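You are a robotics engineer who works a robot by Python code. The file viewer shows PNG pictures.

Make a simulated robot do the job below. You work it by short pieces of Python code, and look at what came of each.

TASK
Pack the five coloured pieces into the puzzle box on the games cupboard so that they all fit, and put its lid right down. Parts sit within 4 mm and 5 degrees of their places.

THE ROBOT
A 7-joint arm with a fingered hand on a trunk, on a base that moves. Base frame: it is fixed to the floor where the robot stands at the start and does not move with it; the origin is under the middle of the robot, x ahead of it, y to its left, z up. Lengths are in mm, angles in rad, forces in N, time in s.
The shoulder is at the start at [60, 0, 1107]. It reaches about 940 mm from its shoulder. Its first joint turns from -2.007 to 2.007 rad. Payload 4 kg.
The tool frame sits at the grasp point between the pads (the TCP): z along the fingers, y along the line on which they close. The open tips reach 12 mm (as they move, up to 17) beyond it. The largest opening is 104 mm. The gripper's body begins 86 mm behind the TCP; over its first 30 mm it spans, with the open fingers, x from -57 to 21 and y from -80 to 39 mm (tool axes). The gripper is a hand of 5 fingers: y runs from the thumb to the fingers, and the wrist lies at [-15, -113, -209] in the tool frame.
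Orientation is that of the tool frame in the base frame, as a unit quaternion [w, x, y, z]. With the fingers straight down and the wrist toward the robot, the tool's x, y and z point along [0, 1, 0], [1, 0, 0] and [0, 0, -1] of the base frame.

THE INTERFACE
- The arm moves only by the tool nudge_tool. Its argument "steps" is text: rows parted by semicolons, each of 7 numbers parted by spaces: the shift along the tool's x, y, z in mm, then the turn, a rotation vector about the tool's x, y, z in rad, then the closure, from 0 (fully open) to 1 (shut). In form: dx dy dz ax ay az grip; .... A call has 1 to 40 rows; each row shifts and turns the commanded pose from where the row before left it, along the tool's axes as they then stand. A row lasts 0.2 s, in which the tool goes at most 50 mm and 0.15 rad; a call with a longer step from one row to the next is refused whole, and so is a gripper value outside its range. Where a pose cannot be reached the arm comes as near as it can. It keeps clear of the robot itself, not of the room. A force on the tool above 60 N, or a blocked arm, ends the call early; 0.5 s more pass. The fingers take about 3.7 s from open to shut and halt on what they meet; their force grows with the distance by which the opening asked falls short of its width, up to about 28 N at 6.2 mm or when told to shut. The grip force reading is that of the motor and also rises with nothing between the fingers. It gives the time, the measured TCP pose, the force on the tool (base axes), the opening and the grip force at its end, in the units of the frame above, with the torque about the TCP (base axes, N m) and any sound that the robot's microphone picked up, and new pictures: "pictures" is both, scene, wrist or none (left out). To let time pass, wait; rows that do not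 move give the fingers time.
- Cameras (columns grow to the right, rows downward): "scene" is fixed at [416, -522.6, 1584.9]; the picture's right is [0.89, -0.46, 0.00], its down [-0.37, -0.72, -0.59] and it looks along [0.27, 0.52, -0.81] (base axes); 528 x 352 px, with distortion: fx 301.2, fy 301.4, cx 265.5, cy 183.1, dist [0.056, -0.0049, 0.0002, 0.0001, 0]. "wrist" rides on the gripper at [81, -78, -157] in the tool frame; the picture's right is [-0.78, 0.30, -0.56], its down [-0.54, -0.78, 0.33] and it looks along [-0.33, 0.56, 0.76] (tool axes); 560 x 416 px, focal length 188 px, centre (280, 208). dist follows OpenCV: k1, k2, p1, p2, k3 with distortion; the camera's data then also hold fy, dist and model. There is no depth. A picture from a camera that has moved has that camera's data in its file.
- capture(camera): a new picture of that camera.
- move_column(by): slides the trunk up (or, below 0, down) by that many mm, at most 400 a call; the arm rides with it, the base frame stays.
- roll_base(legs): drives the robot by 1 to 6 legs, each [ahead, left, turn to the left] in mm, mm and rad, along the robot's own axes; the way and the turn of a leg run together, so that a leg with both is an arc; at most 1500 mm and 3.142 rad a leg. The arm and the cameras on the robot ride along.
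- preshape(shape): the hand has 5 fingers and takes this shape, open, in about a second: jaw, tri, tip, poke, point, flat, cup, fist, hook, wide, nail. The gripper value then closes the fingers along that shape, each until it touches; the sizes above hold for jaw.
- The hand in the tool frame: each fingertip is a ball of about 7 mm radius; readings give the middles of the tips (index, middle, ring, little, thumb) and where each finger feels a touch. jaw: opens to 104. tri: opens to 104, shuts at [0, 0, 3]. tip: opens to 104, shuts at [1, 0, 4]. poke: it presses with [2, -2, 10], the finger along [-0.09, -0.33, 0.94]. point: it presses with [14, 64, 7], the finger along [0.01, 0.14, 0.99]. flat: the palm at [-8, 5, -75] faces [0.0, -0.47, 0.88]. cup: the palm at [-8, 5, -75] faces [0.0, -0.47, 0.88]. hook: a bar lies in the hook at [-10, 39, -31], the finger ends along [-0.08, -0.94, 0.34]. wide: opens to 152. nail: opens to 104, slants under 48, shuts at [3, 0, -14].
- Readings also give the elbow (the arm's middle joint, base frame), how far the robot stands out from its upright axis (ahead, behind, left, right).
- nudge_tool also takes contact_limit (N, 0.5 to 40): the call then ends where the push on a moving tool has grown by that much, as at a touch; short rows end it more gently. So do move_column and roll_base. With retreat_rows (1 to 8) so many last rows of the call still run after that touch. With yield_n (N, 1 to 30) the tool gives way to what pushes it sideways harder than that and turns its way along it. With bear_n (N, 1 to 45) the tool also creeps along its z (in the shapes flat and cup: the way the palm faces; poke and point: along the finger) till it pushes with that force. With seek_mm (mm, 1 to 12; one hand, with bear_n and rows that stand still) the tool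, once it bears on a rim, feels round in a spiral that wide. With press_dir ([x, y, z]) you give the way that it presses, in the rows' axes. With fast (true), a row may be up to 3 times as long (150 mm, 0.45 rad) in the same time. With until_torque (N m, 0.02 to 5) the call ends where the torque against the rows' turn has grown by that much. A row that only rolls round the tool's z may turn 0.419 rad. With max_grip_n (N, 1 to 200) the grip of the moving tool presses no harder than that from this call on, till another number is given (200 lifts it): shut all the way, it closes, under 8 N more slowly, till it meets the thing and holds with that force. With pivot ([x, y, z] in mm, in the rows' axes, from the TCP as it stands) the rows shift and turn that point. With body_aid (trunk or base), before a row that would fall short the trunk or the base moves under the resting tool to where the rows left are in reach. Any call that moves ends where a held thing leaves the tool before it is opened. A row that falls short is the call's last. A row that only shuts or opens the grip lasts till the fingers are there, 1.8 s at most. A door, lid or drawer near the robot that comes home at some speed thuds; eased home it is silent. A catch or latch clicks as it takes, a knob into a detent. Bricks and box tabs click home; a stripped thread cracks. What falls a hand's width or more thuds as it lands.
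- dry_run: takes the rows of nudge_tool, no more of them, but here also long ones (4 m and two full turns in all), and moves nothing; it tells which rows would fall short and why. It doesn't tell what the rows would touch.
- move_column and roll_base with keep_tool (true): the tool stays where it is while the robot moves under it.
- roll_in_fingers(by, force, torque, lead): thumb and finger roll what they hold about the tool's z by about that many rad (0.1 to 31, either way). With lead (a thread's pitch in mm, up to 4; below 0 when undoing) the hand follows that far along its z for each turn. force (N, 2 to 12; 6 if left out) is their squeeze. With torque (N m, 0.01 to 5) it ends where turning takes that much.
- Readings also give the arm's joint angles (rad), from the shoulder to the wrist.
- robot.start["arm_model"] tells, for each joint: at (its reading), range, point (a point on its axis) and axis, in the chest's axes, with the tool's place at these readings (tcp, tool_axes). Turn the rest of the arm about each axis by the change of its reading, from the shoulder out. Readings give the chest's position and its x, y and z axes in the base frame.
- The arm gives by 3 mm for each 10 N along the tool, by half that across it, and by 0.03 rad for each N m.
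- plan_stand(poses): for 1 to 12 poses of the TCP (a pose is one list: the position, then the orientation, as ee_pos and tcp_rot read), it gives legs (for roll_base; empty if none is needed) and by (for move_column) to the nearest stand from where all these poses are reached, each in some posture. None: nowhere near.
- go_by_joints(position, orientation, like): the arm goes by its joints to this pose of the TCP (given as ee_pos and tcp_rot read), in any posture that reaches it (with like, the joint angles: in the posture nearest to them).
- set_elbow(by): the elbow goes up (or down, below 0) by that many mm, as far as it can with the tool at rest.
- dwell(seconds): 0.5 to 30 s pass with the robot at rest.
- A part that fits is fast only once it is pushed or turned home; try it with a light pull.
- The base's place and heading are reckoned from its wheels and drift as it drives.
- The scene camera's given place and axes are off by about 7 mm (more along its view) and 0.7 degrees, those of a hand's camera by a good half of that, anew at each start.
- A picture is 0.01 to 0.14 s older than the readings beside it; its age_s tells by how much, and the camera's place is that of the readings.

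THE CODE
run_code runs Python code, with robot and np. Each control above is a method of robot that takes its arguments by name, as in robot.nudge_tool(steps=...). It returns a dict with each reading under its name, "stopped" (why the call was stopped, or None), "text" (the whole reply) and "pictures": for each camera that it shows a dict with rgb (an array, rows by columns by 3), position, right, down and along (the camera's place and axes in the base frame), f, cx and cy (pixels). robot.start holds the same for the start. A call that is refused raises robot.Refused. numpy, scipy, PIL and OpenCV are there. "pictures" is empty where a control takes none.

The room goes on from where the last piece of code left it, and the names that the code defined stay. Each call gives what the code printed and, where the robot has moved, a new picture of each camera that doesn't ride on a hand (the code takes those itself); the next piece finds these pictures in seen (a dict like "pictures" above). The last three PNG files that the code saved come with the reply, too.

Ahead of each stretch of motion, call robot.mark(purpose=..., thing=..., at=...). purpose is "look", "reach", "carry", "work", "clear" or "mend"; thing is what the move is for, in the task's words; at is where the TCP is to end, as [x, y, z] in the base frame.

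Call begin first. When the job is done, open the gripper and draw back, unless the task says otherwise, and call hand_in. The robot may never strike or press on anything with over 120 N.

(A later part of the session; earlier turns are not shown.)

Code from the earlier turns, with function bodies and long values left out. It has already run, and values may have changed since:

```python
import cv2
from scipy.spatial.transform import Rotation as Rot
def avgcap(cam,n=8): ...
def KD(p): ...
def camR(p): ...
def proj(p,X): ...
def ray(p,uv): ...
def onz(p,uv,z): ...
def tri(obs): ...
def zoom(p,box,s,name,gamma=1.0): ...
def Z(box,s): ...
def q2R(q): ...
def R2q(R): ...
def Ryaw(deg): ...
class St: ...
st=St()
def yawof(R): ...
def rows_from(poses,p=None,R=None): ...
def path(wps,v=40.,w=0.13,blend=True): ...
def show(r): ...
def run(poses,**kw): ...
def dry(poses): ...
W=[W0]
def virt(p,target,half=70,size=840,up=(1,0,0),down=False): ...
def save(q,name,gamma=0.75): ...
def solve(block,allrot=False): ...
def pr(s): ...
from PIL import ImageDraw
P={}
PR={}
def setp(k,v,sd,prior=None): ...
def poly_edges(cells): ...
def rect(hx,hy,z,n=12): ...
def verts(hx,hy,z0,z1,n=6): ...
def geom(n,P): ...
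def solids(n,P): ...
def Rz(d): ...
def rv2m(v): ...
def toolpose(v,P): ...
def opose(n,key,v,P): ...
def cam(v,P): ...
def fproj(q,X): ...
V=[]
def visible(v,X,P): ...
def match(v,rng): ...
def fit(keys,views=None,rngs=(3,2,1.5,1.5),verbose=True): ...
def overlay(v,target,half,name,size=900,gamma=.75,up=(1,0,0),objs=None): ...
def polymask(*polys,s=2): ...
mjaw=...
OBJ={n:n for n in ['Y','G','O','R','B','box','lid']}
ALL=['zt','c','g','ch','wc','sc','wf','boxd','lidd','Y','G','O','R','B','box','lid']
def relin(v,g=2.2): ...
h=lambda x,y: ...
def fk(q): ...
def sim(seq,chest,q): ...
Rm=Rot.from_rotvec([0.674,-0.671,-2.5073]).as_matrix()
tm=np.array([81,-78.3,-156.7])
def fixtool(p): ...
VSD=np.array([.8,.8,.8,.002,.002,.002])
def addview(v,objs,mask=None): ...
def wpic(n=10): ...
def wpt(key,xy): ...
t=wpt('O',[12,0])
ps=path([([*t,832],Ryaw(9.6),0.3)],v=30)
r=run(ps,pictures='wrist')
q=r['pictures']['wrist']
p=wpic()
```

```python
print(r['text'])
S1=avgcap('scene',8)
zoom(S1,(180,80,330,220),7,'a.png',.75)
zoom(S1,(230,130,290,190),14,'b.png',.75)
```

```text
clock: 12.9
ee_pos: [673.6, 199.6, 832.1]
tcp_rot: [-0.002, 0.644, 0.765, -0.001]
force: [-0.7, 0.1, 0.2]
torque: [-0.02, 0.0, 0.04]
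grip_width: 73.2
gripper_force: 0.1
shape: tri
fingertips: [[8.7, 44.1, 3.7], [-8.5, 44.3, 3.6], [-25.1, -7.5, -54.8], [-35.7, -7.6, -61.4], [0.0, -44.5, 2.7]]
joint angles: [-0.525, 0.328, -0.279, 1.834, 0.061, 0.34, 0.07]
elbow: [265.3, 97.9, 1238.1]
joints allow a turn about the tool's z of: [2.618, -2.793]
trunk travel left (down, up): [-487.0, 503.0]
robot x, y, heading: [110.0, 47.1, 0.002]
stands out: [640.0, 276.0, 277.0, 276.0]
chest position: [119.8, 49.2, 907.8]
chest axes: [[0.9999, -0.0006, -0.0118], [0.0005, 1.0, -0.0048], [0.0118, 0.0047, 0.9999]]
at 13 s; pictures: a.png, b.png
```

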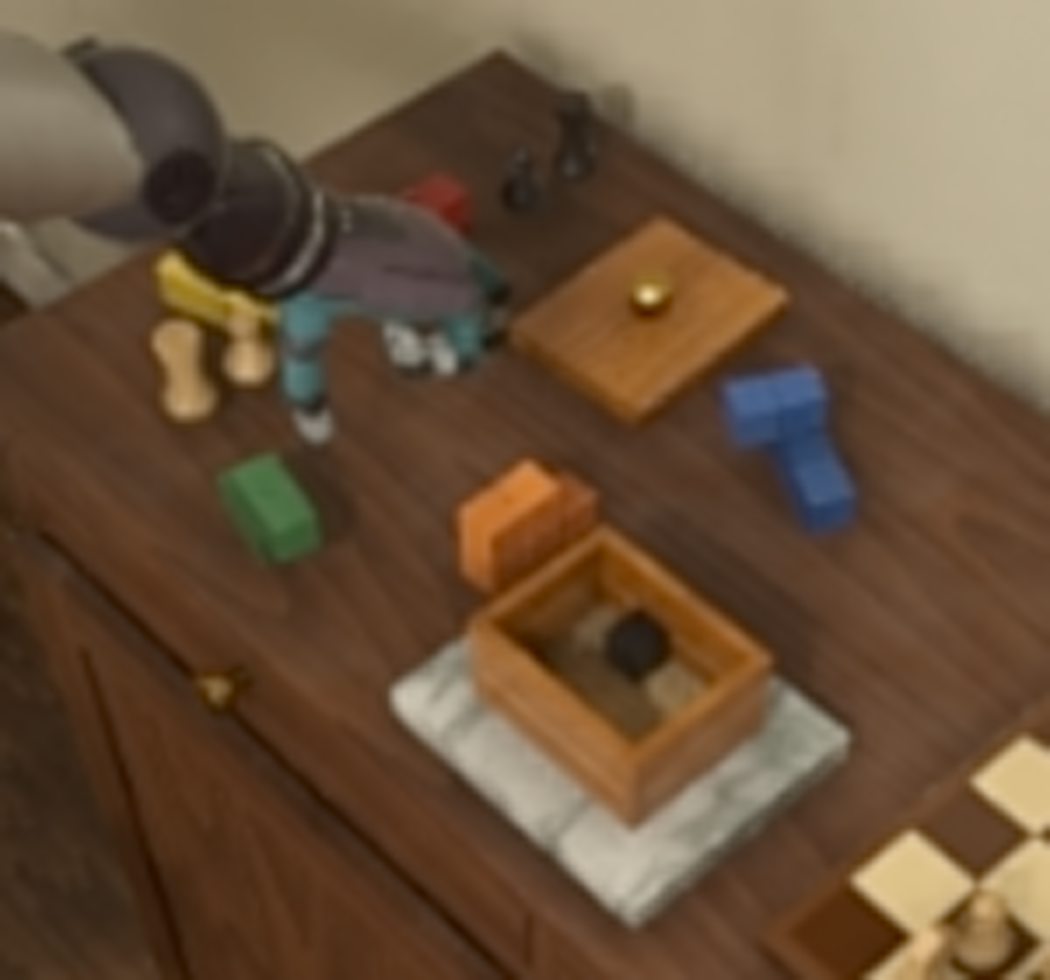

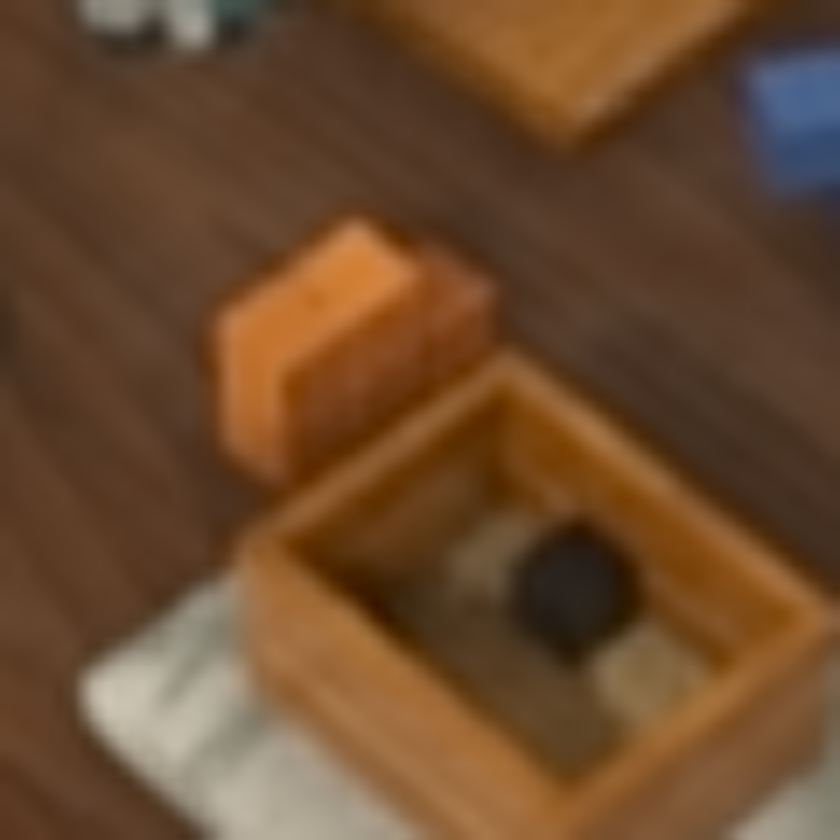

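```python
d=Z((230,130),14);c0=cam(V[0],P)
pts=np.array([onz(c0,d(*u),807) for u in [(212,325),(355,218),(422,272),(280,378)]]);print(pts)
ya=np.degrees(np.arctan2(*((pts[1]+pts[2]-pts[0]-pts[3])[1::-1])));m=pts.mean(0)-Rz(ya)@[12,0,0]
setp('O2',[m[0],m[1],ya],50)
def handmask(p,extra=()):
    body=[(655,360),(680,343),(780,390),(890,490),(1120,480),(1120,832),(880,832),(790,660),(740,620),(695,545),(615,592),(578,575),(582,520),(600,490),(650,437),(675,440)]
    m=polymask(body,*extra).astype(np.uint8)
    q=dict(p);q['id']=-1;P['v-1']=np.zeros(6);q=cam(q,P)
    for i,base in ((0,(655,362)),(1,(640,392)),(4,(600,565))):
        X=p['ee']+p['Rt']@p['tips'][i];u=fproj(q,X[None])[0];X2=X+p['Rt']@[0,(8 if i<4 else -6),-22];u2=fproj(q,X2[None])[0]
        f=lambda x:tuple(int(round(y)) for y in x)
        cv2.line(m,f(u),f(u2),1,19 if i<4 else 25);cv2.line(m,f(u2),f(np.array(base)/2),1,22 if i<4 else 30)
    return m>0
OBJ['O']='O2'
addview(S1,{'O':'O2','box':'box','G':'G','B':'B','lid':'lid'});addview(W[3],OBJ,handmask(W[3]))
fit(['O2'],[S1],(2,1.5))
P['lidd'][3]=14
for v in V: v['skip']=('lid',)
def vk(): return ['v%d'%v['id'] for v in V if 'dist' not in v]
ALL.append('O2')
fit(ALL+vk(),V,(3,2,1.5,1.5))
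def tipover(v,name,half=70,size=900):
    im=overlay(v,v['ee'],half,None,size);q=virt(cam(v,P),v['ee'],half,size);q['Rc']=camR(q);d=ImageDraw.Draw(im);Rt,pt_=toolpose(v,P)
    for i in(0,1,4):
        X=pt_+Rt@v['tips'][i];u=fproj(q,X[None])[0];rr=7*q['f']/((X-q['position'])@q['along']);d.ellipse([*(u-rr),*(u+rr)],outline=(255,0,255))
    im.save(name)
tipover(W[3],'a.png');overlay(W[3],[680,290,790],150,'b.png');overlay(S1,[690,90,800],100,'c.png')
```

```text
[[680.81 126.79 807.  ]
 [728.34 142.83 807.  ]
 [734.99 118.5  807.  ]
 [688.16 103.29 807.  ]]
res px [(335, 0.11)]
O2 [696.69, 118.98, 15.17] +- [0.45, 0.57, 0.99]
res px [(404, 0.14), (112, 0.16), (360, 0.15), (361, 0.14), (266, 0.09), (212, 0.16)]
zt [761.16] +- [3.04]
c [23.75] +- [0.14]
g [0.24] +- [0.05]
ch [23.31] +- [0.22]
wc [-0.9726, -1.2451, -1.0911, 0.0037, 0.0021, 0.0021] +- [2.71, 2.69, 2.66, 0.0, 0.0, 0.0]
sc [4.0252, 4.908, -3.7147, -0.0021, -0.0034, -0.0087] +- [4.0, 3.67, 6.1, 0.0, 0.0, 0.0]
wf [-0.0001] +- [0.0]
boxd [43.13, 55.57, 6.71, 834.84, 784.0, 780.61] +- [0.25, 0.38, 0.1, 2.85, 10.0, 3.0]
lidd [55.0, 43.0, 781.0, 8.0] +- [10.0, 10.0, 10.0, 10.0]
Y [632.88, 381.93, -59.8] +- [2.86, 2.96, 0.23]
G [600.53, 214.06, -86.27] +- [2.75, 2.78, 0.27]
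O [659.09, 195.09, 9.46] +- [2.75, 2.78, 0.36]
R [748.99, 336.0, 22.04] +- [2.92, 2.93, 0.28]
B [847.07, 125.33, -11.5] +- [3.07, 2.97, 0.79]
box [700.27, -2.77, 15.42] +- [2.83, 3.03, 0.23]
lid [838.0, 240.0, 18.0] +- [50.0, 50.0, 50.0]
O2 [693.52, 116.81, 15.08] +- [2.81, 2.87, 1.01]
v1 [0.6161, -1.0827, 0.0032, -0.0001, -0.0002, -0.0] +- [1.47, 1.57, 0.75, 0.0, 0.0, 0.0]
v2 [-2.743, -0.7143, -0.1658, -0.0005, -0.0005, -0.0001] +- [0.59, 0.58, 0.48, 0.0, 0.0, 0.0]
v3 [-0.2205, 0.3765, -0.0055, 0.0002, -0.0005, -0.0001] +- [0.56, 0.56, 0.48, 0.0, 0.0, 0.0]
v5 [0.4042, -0.0796, 0.2181, 0.0001, 0.002, 0.0001] +- [0.56, 0.56, 0.56, 0.0, 0.0, 0.0]
at 13 s; pictures: a.png, b.png, c.png
```

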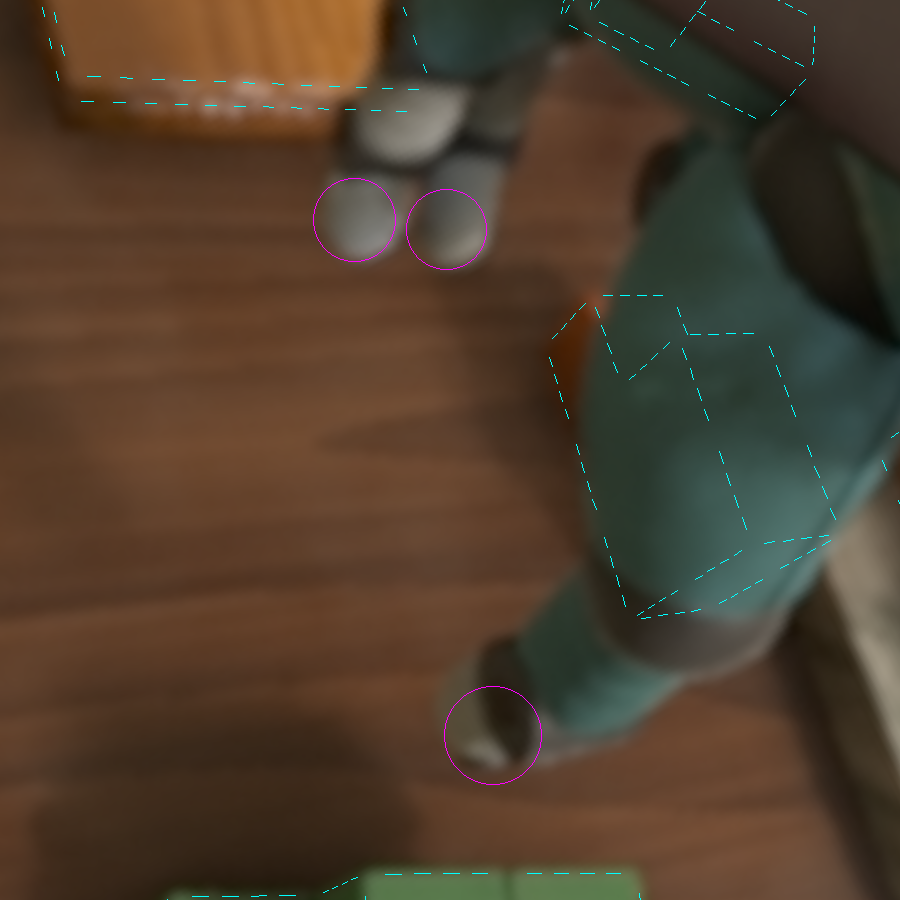

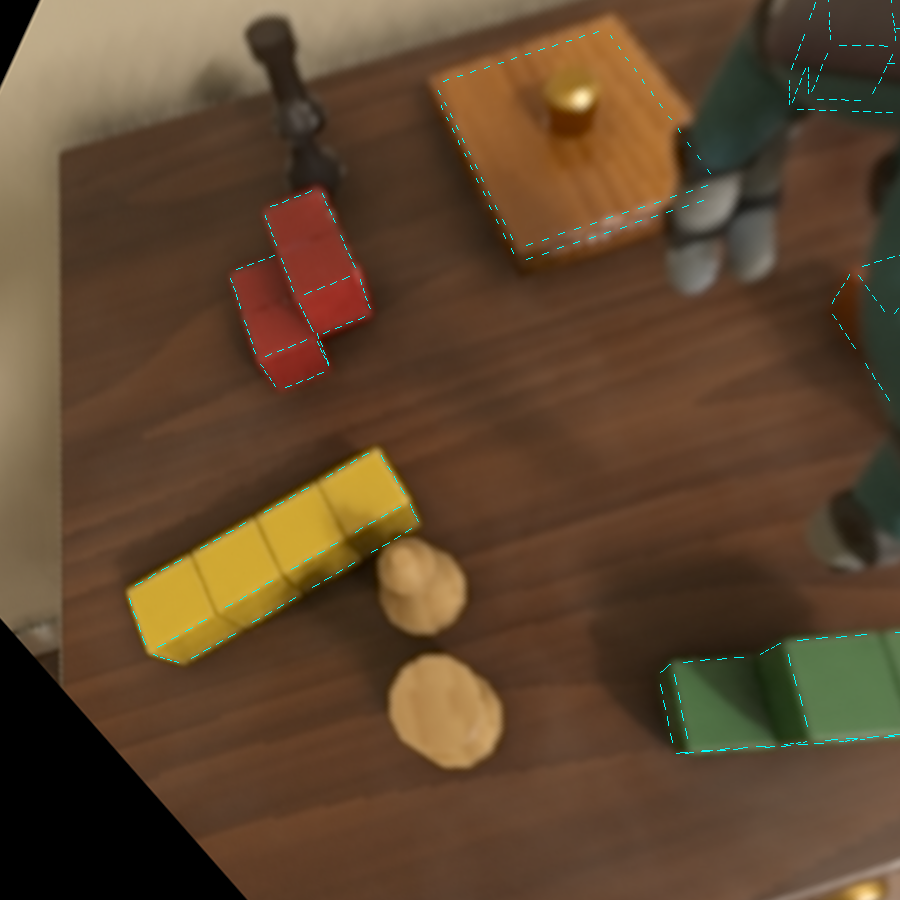

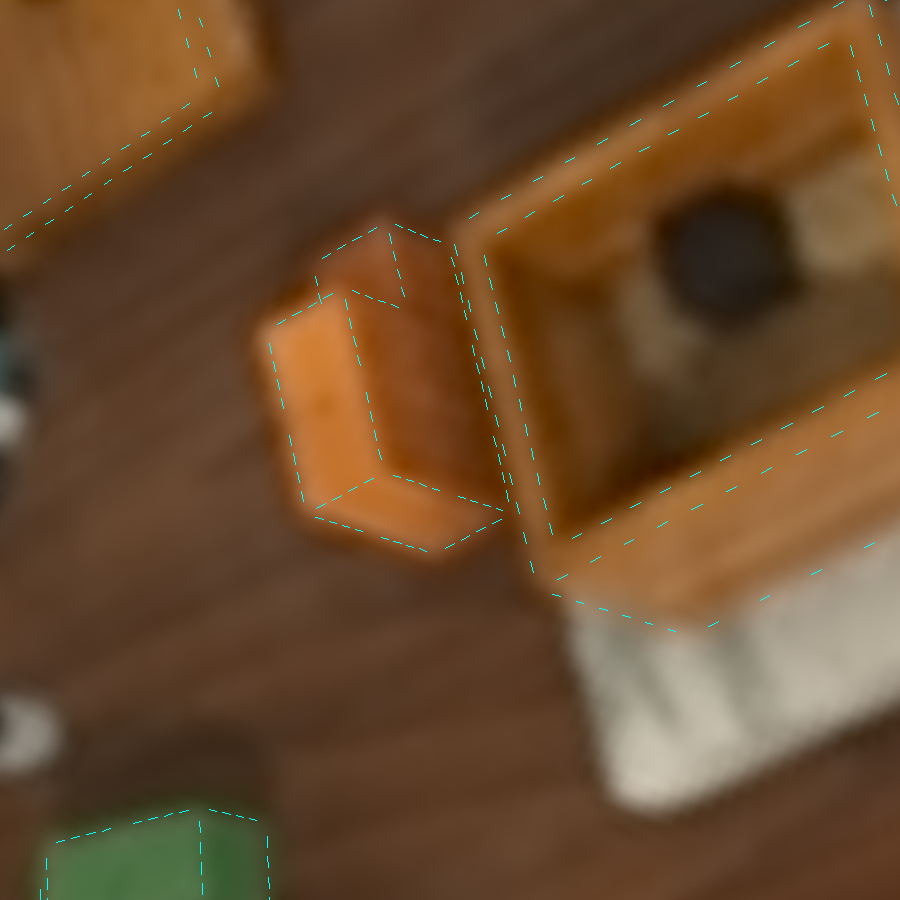

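```python
t=wpt('O2',[11.9,0])
robot.mark(purpose='reach',thing='orange piece',at=[*t,805])
r=run(path([([*t,828],Ryaw(15.2),0.33)],v=30))
p=wpic();addview(p,OBJ,handmask(p));p['skip']=('lid',)
fit(['O2','v%d'%p['id']],[p],(3,2,1.5))
tipover(p,'a.png');zoom(p,(0,0,560,416),2,'b.png',0.8)
```

```text
t 14.4 stop None p [705.0, 121.3, 829.4] err [-0.01  1.39  1.4 ] yaw 15.0 z [0.0, 0.0, -1.0] F [-0.4, -0.8, 0.7] T [0.0, 0.0, -0.04] w 70.9 gf 0.1
W 4 tool from cam [704.69 121.26 828.37] read [705.  121.3 829.4] cmd [705.01 119.91 828.  ] tips [[9.4, 41.4, 4.1], [-9.0, 42.1, 3.9], [0.5, -41.7, 2.7]]
res px [(269, 0.17)]
O2 [693.55, 116.82, 16.35] +- [0.17, 0.15, 0.31]
v6 [-0.3388, -0.1005, 1.1163, 0.0011, 0.0016, -0.0008] +- [0.05, 0.1, 0.08, 0.0, 0.0, 0.0]
at 14 s; pictures: scene, a.png, b.png
```

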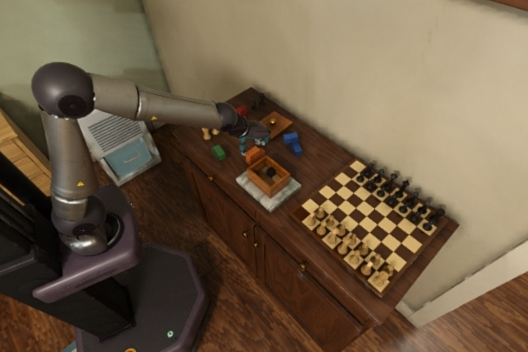

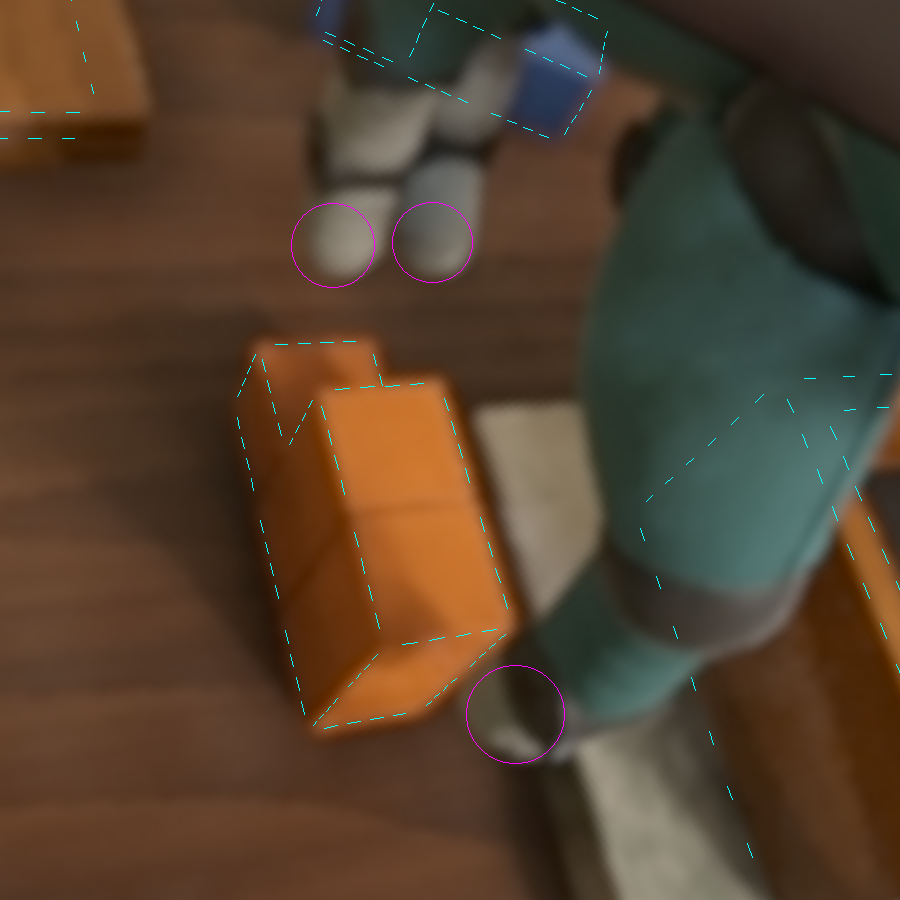

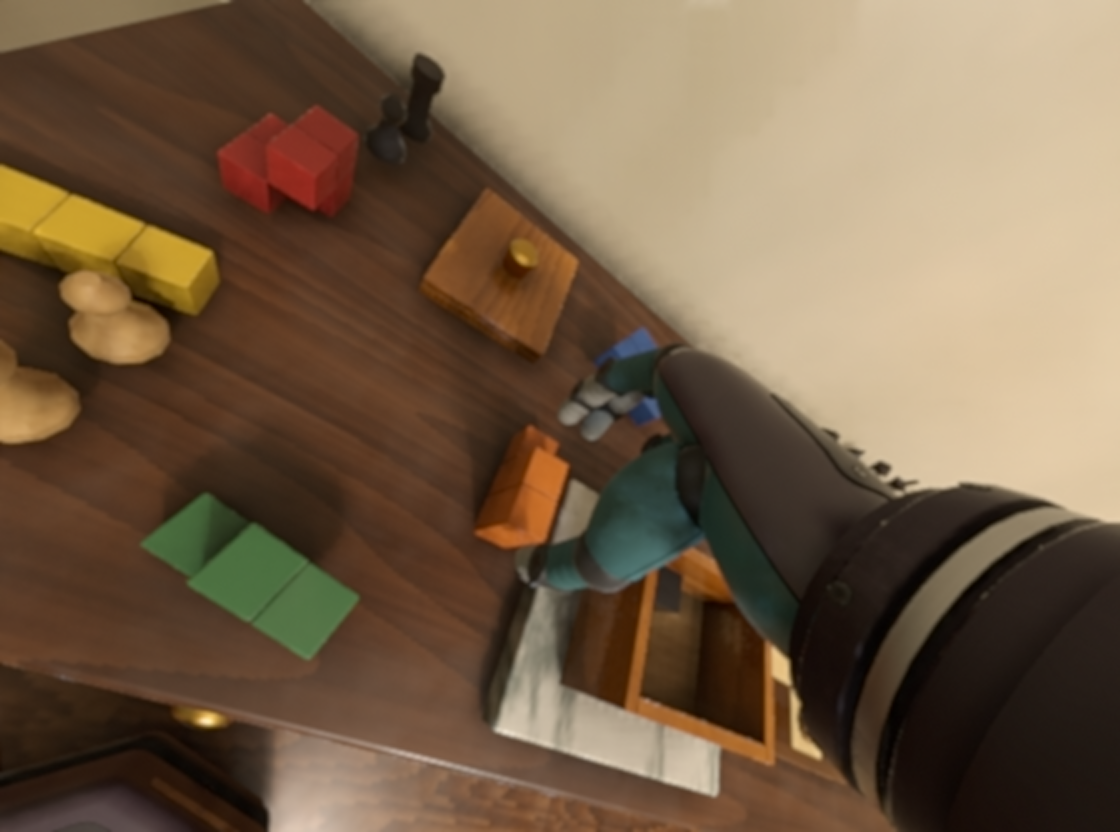

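```python
def v2pix(v,target,half,size,uv):
    c_=cam(v,P);q=virt(c_,target,half,size);X=q['position']+200*ray(q,uv);return fproj(c_,X[None])[0]
TIPOBS=[(W[4],np.array([8.8,41.8,4.0]),v2pix(W[4],W[4]['ee'],70,900,(343,245))),(W[4],np.array([-8.7,42,3.9]),v2pix(W[4],W[4]['ee'],70,900,(437,242))),
(W[3],np.array([8.8,44.1,3.8]),v2pix(W[3],W[3]['ee'],70,900,(362,222))),(W[3],np.array([-8.7,44.3,3.8]),v2pix(W[3],W[3]['ee'],70,900,(452,231)))]
def extra(Q):
    r=[]
    for v,X,uv in TIPOBS:
        Rt,p_=toolpose(v,Q);r.append((fproj(cam(v,Q),(p_+Rt@X)[None])[0]-uv)/.8)
    for f in EX: r.append(np.atleast_1d(f(Q)))
    return np.concatenate(r)
EX=[]
def fit(keys,views=None,rngs=(3,2,1.5,1.5),verbose=True,its=3):
    views=V if views is None else views
    keys=[k for k in dict.fromkeys(keys) if k in P]
    for rng in rngs:
        M=[match(v,rng) for v in views]
        sizes=np.cumsum([0]+[len(P[k]) for k in keys])
        def vres(v,m,Q):
            if v is None: return extra(Q)
            if not m: return np.zeros(0)
            q=cam(v,Q);r=[]
            for _,n,key,idx,pt,N,w in m:
                R,t=opose(n,key,v,Q);r.append(((fproj(q,geom(n,Q)[0][idx]@R.T+t)-pt)*N).sum(1)*w/.3)
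            return np.concatenate(r)
        for it in range(its):
            A=np.diag(np.concatenate([1/PR[k][1]**2 for k in keys]));bb=A@np.concatenate([PR[k][0]-P[k] for k in keys]);rs=[]
            for v,m in list(zip(views,M))+[(None,None)]:
                r=vres(v,m,P);rs.append(r)
                if not len(r): continue
                J=np.zeros((len(r),sizes[-1]))
                for ki,k in enumerate(keys):
                    if v is not None:
                        if k[0]=='v' and k!='v%d'%v['id']: continue
                        if k[0] in 'YGORB' and k not in v['objs'].values(): continue
                    elif k[0]=='v' and not EX: continue
                    for i in range(len(P[k])):
                        Q=dict(P);Q[k]=P[k].copy();h=1e-5;Q[k][i]+=h;J[:,sizes[ki]+i]=(vres(v,m,Q)-r)/h
                ww=1/(1+(r/(rng*.8))**2)/2 if v is not None else np.ones(len(r));A+=J.T@(J*ww[:,None]);bb-=J.T@(r*ww)
            dx=np.linalg.solve(A,bb)
            for ki,k in enumerate(keys): P[k]=P[k]+dx[sizes[ki]:sizes[ki+1]]
    sd=np.sqrt(np.diag(np.linalg.inv(A)))
    if verbose:
        print('res px',[(len(r),round(float(np.median(np.abs(r))*.3*1.5),2)) if len(r) else 0 for r in rs])
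        for ki,k in enumerate(keys): print(k,np.round(P[k],4 if k[0] in 'vws' else 2).tolist(),'+-',np.round(sd[sizes[ki]:sizes[ki+1]],2).tolist())
setp('lidd',[61,49,777,12],np.array([10,10,10,.3]));setp('lid',[846,236.5,19.2],50)
for v in V: v['skip']=()
fit(['lid','lidd'],V,(3,2),False)
fit(ALL+vk(),V,(2,1.5))
p=W[4];Rt,pt_=toolpose(p,P);print('tool',pt_,yawof(Rot.from_matrix(Rt)),'target',wpt('O2',[11.9,0]))
overlay(p,[845,236,780],90,'a.png')
```

```text
res px [(457, 0.12), (117, 0.15), (419, 0.15), (424, 0.13), (320, 0.08), (251, 0.15), (319, 0.17), (8, 0.09)]
zt [760.44] +- [2.14]
c [23.84] +- [0.12]
g [0.27] +- [0.04]
ch [23.44] +- [0.18]
wc [-1.6303, -1.802, -1.7956, 0.0029, 0.0033, 0.0012] +- [0.61, 0.69, 2.53, 0.0, 0.0, 0.0]
sc [4.0318, 6.5977, -3.4373, -0.0042, -0.0029, -0.0081] +- [3.45, 2.69, 5.06, 0.0, 0.0, 0.0]
wf [0.0002] +- [0.0]
boxd [43.23, 55.56, 6.76, 834.21, 784.0, 779.82] +- [0.21, 0.31, 0.08, 2.01, 10.0, 2.14]
lidd [61.29, 48.72, 775.76, 11.82] +- [0.34, 0.29, 2.15, 0.29]
Y [632.71, 383.73, -59.8] +- [1.81, 1.23, 0.21]
G [600.36, 215.41, -86.25] +- [1.68, 1.0, 0.24]
O [658.99, 196.39, 9.48] +- [1.65, 0.95, 0.35]
R [749.29, 337.71, 22.1] +- [1.8, 1.08, 0.25]
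B [847.3, 126.65, -11.37] +- [1.93, 1.13, 0.62]
box [700.3, -1.79, 15.43] +- [1.75, 1.39, 0.21]
lid [847.48, 237.89, 19.05] +- [1.94, 1.03, 0.26]
O2 [693.46, 117.97, 16.25] +- [1.67, 1.04, 0.35]
v1 [0.1972, -0.8947, -0.005, -0.0001, -0.0, 0.0004] +- [1.31, 1.44, 0.74, 0.0, 0.0, 0.0]
v2 [-2.6559, -0.6659, -0.2879, -0.0006, -0.0009, 0.0001] +- [0.49, 0.5, 0.44, 0.0, 0.0, 0.0]
v3 [-0.1387, 0.4198, -0.1289, 0.0, -0.0009, 0.0001] +- [0.48, 0.48, 0.44, 0.0, 0.0, 0.0]
v5 [0.4345, 0.0439, -0.1021, -0.0004, 0.0012, 0.0004] +- [0.47, 0.47, 0.45, 0.0, 0.0, 0.0]
v6 [-0.068, -0.1732, 0.6113, 0.0008, 0.0014, -0.0007] +- [0.5, 0.54, 0.46, 0.0, 0.0, 0.0]
tool [704.62 121.09 828.98] 15.10618023499272 target [704.89 121.3 ]
at 14 s; pictures: a.png
```

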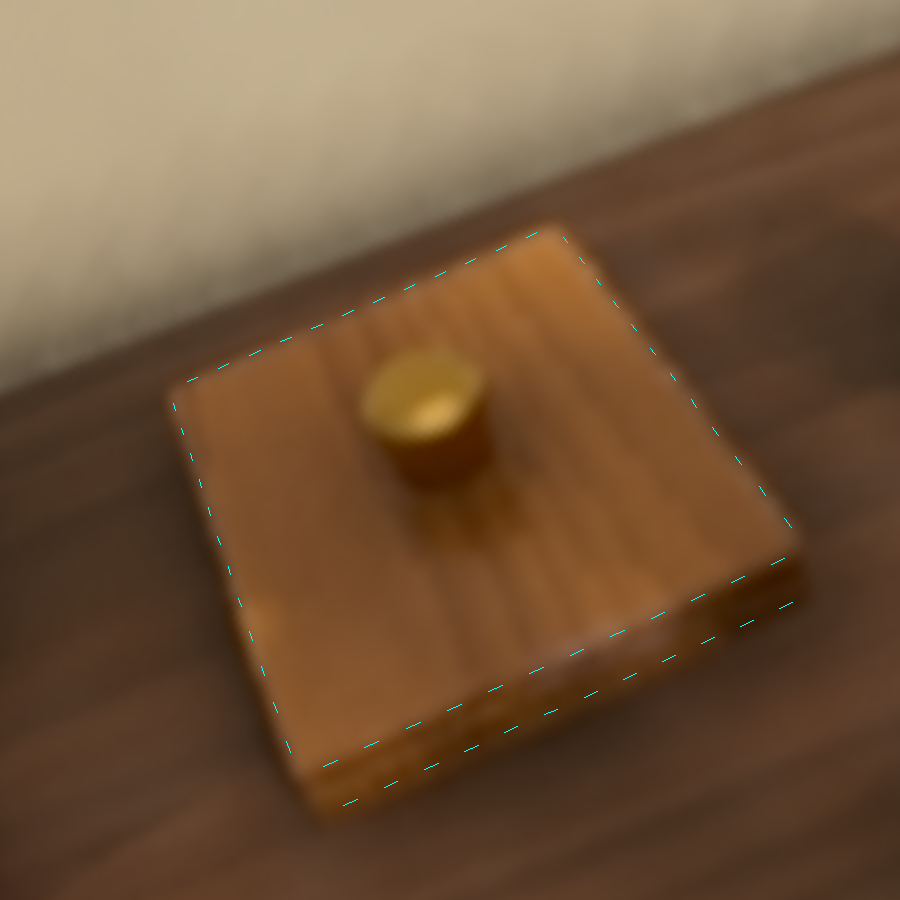

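```python
def rel(d,dyaw=0): return st.p+np.array(d,float),Rot.from_euler('z',dyaw,degrees=True)*st.R
r=run(path([(*rel([0.2,0.2,-25.0],1.1),0.4)],v=8),contact_limit=5)
if not r['stopped']:
    r=run([(st.p,st.R,1.0)],max_grip_n=12);print(r['text'])
p=wpic();OBJ['O']='O3';setp('O3',P['O2'],50);addview(p,OBJ,handmask(p))
fit(['O3','v%d'%p['id']],[p],(3,2,1.5))
tipover(p,'a.png')
```

```text
t 16.1 stop None p [704.1, 120.7, 804.2] err [-1.11  0.59  1.2 ] yaw 16.1 z [0.001, 0.004, -1.0] F [1.0, -0.1, 0.6] T [0.0, -0.01, 0.0] w 62.1 gf 0.1
t 18.0 stop None p [704.2, 120.8, 804.3] err [-1.01  0.69  1.3 ] yaw 16.1 z [0.001, 0.004, -1.0] F [0.8, 0.2, 0.1] T [-0.02, -0.06, 0.04] w 40.2 gf 12.1
clock: 18.0
ee_pos: [704.2, 120.8, 804.3]
tcp_rot: [-0.001, 0.601, 0.799, 0.002]
force: [0.8, 0.2, 0.1]
mean force: [-0.02, 0.08, 0.17]
torque: [-0.02, -0.06, 0.04]
grip_width: 40.2
gripper_force: 12.1
shape: tri
fingertips: [[7.7, 27.3, 4.4], [-9.4, 27.2, 3.7], [-24.5, -7.0, -61.6], [-35.2, -7.0, -68.1], [0.7, -31.2, 3.3]]
touch: [[7.6, 22.3, 4.5], [-9.0, 22.8, 4.5], -, -, [0.5, -26.0, 3.5]]
joint angles: [0.026, 0.415, 0.108, 1.799, 0.333, 0.297, -0.51]
elbow: [308.1, 41.0, 1225.6]
joints allow a turn about the tool's z of: [2.793, -2.618]
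trunk travel left (down, up): [-487.0, 503.0]
robot x, y, heading: [110.0, 47.1, 0.002]
stands out: [662.0, 276.0, 277.0, 276.0]
chest position: [120.0, 48.8, 907.9]
chest axes: [[0.9999, -0.0006, -0.0121], [0.0005, 1.0, -0.0044], [0.0121, 0.0044, 0.9999]]
W 5 tool from cam [704.59 122.19 803.57] read [704.2 120.8 804.3] cmd [705.21 120.11 803.  ] tips [[7.7, 27.3, 4.4], [-9.4, 27.2, 3.7], [0.7, -31.2, 3.3]]
res px [(277, 0.16), (8, 0.09)]
O3 [694.58, 118.46, 15.52] +- [0.31, 0.19, 0.76]
v7 [-0.3383, -1.1267, 0.6153, 0.0019, 0.002, 0.0015] +- [0.04, 0.08, 0.08, 0.0, 0.0, 0.0]
at 18 s; pictures: scene, a.png
```

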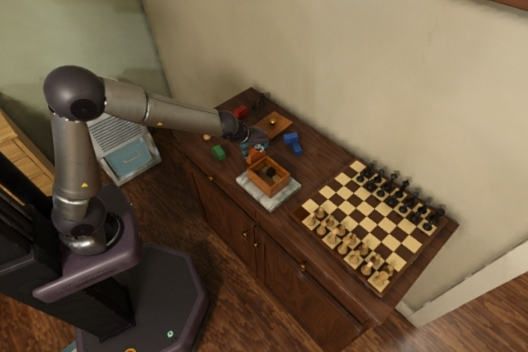

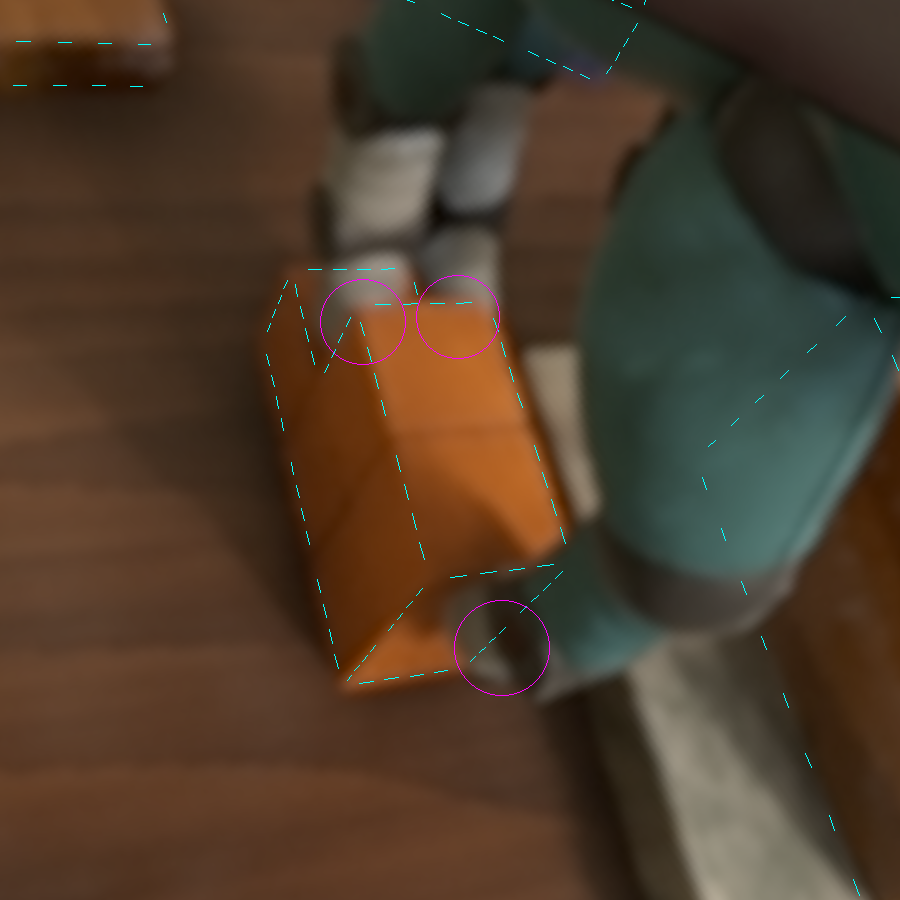

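```python
cc=P['c'][0];t=wpt('box',[-cc+1.5,-cc+1.5])
robot.mark(purpose='carry',thing='orange piece',at=[*t,848])
ps=path([([st.p[0],st.p[1],893],st.R,1),([*t,893],Ryaw(105.8),1)],v=30);dry(ps)
r=run(ps);print(r.get('touch'))
p=wpic();OBJ['O']='Oh';setp('Oh',[-11,0,-.5,-43.5,0,0],np.array([20,20,20,20,5,5]));addview(p,OBJ,handmask(p))
overlay(p,[700,0,835],90,'a.png');zoom(p,(0,0,560,416),2,'b.png',0.8)
```

```text
every row is in reach
fingertips at the last pose, as now bent (base frame): [[670.0, -5.0, 889.0], [686.0, 0.0, 889.0], [711.0, -29.0, 955.0], [722.0, -26.0, 961.0], [694.0, -59.0, 890.0]]
t 21.9 stop None p [685.7, -28.7, 894.3] err [0.99 0.57 1.3 ] yaw 105.6 z [0.004, 0.003, -1.0] F [-0.6, -0.4, -0.4] T [0.01, 0.0, 0.0] w 41.0 gf 12.0
[[8.3, 22.2, 3.6], [-9.1, 21.7, 4.3], None, None, [0.2, -26.1, 3.7]]
W 6 tool from cam [684.96 -28.14 892.77] read [685.7 -28.7 894.3] cmd [684.71 -29.27 893.  ] tips [[7.5, 26.0, 5.0], [-9.4, 27.2, 3.7], [0.7, -31.2, 3.3]]
at 22 s; pictures: scene, a.png, b.png
```

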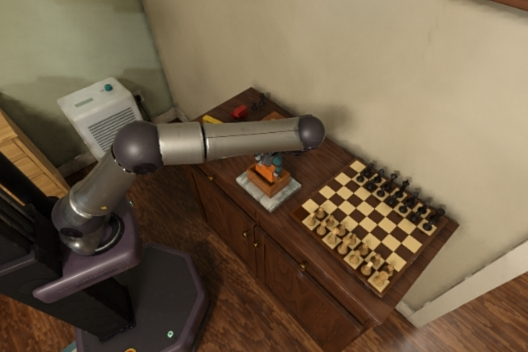

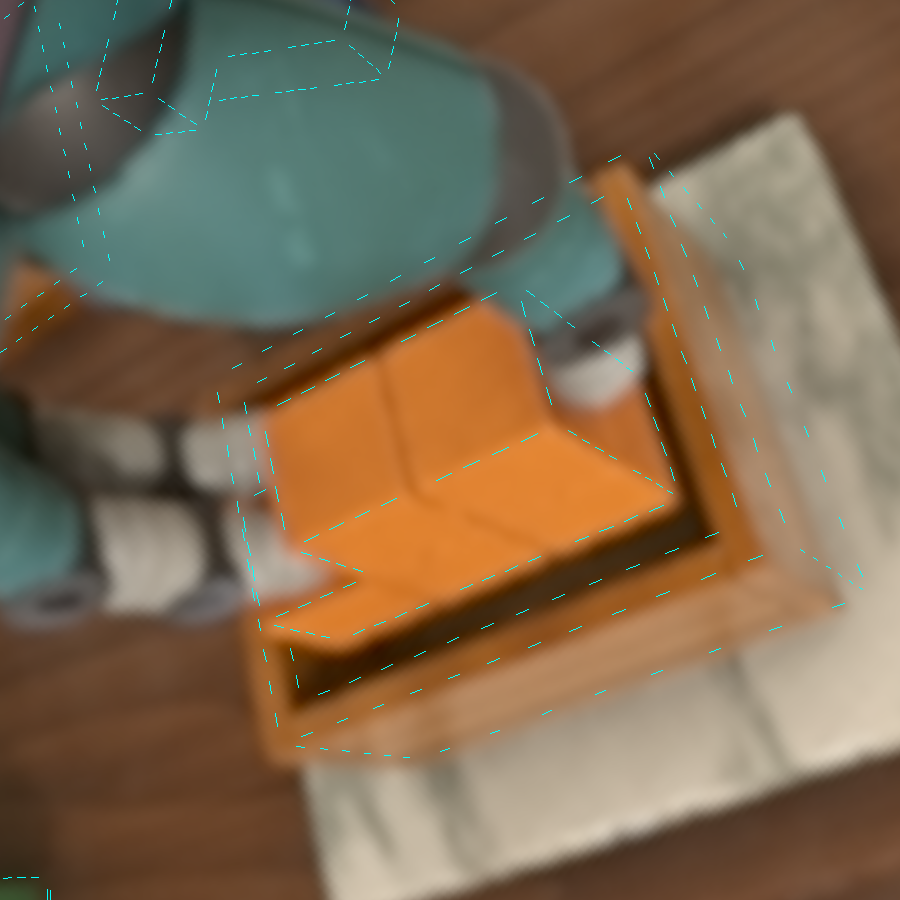

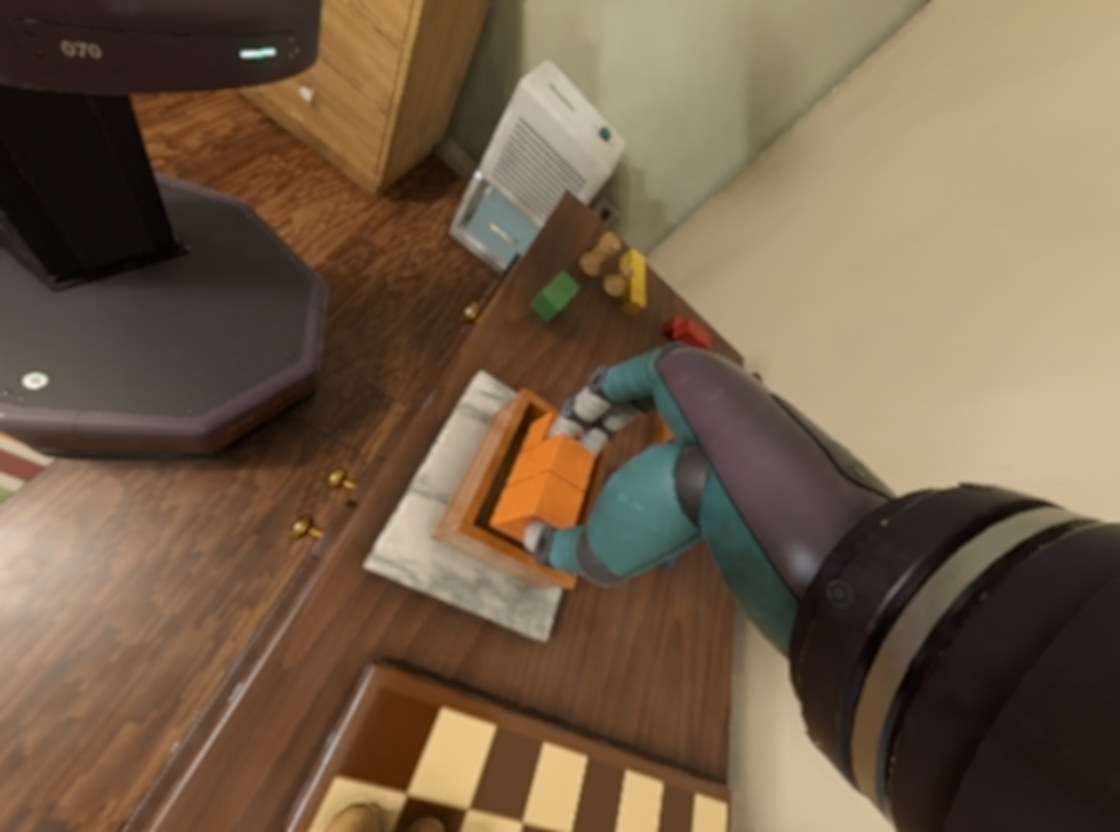

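```python
def toolpose(v,P):
    v=v.get('tv',v);d=P['v%d'%v['id']]
    return rv2m(d[3:])@v['Rt'],v['ee']+d[:3]
def spic(objs,tv=None,mask=None):
    s=avgcap('scene',6);addview(s,objs,mask)
    if tv is not None: s['tv']=tv;s['id']=tv['id']
    return s
PR['wc']=(np.zeros(6),np.array([3,3,7,.006,.006,.006]))
p=W[6];P['wc'][2]=-6
for k in ['Y','G','O','R','B','box','lid','O2','O3']: P[k][:2]+=[-2.5,1.0]
P['zt']+=3.2;P['boxd'][3:]+=3.2;P['lidd'][2]+=3.2;P['sc'][:3]+=V[0]['Rc']@[-2.5,1,3.2];P['Oh'][:4]+=[-2.3,1.4,0,3.2]
ALL+=['O3','Oh']
fit(ALL+vk(),V,(3,2,1.5))
overlay(p,[700,0,835],90,'a.png');tipover(p,'b.png')
s=spic({'O':'Oh','box':'box','G':'G'},p);overlay(s,[690,-10,850],90,'c.png')
```

```text
res px [(454, 0.11), (116, 0.16), (418, 0.14), (421, 0.14), (314, 0.08), (253, 0.16), (320, 0.16), (278, 0.16), (235, 0.15), (8, 0.08)]
zt [763.77] +- [1.1]
c [23.9] +- [0.1]
g [0.29] +- [0.04]
ch [23.47] +- [0.14]
wc [-1.3956, -1.6034, -6.9147, 0.0026, 0.005, -0.0005] +- [0.57, 0.69, 1.75, 0.0, 0.0, 0.0]
sc [0.073, 6.4764, -5.8239, -0.0057, -0.0032, -0.0085] +- [2.81, 2.24, 4.63, 0.0, 0.0, 0.0]
wf [0.0003] +- [0.0]
boxd [43.26, 55.42, 6.76, 837.27, 784.0, 783.0] +- [0.18, 0.24, 0.07, 1.08, 10.0, 1.16]
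lidd [61.3, 48.88, 779.02, 11.85] +- [0.29, 0.24, 1.14, 0.29]
Y [629.6, 385.47, -59.86] +- [1.41, 1.16, 0.21]
G [597.11, 216.91, -86.29] +- [1.11, 0.75, 0.23]
O [655.69, 197.76, 9.5] +- [0.94, 0.64, 0.35]
R [746.33, 339.25, 22.03] +- [1.13, 1.0, 0.24]
B [843.74, 128.01, -11.23] +- [0.78, 0.64, 0.55]
box [696.9, -0.52, 15.34] +- [0.73, 0.68, 0.2]
lid [844.49, 239.36, 18.98] +- [0.95, 0.82, 0.24]
O2 [690.1, 119.35, 16.19] +- [0.77, 0.54, 0.35]
O3 [691.27, 119.84, 15.5] +- [0.82, 0.56, 0.8]
Oh [-12.94, 1.95, 0.25, -40.75, 1.36, 0.48] +- [0.93, 0.76, 0.36, 1.64, 0.43, 0.45]
v1 [-0.0346, -1.2904, 0.0963, -0.0, -0.0003, -0.0002] +- [1.33, 1.28, 0.73, 0.0, 0.0, 0.0]
v2 [-2.6503, -0.6983, -0.4531, -0.0009, -0.001, -0.0001] +- [0.44, 0.45, 0.39, 0.0, 0.0, 0.0]
v3 [-0.1629, 0.407, -0.2821, -0.0004, -0.0013, -0.0001] +- [0.43, 0.44, 0.39, 0.0, 0.0, 0.0]
v5 [0.3774, 0.2046, -0.3784, -0.0009, 0.001, 0.0004] +- [0.41, 0.44, 0.37, 0.0, 0.0, 0.0]
v6 [-0.0581, 0.201, 0.1753, 0.0001, 0.0008, -0.0008] +- [0.4, 0.41, 0.37, 0.0, 0.0, 0.0]
v7 [-0.3196, -0.6351, 0.1773, 0.001, 0.0013, 0.0013] +- [0.4, 0.4, 0.41, 0.0, 0.0, 0.0]
v8 [0.4872, 0.1276, 0.6723, -0.0003, 0.001, -0.001] +- [0.66, 0.76, 0.55, 0.0, 0.0, 0.0]
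at 22 s; pictures: a.png, b.png, c.png
```

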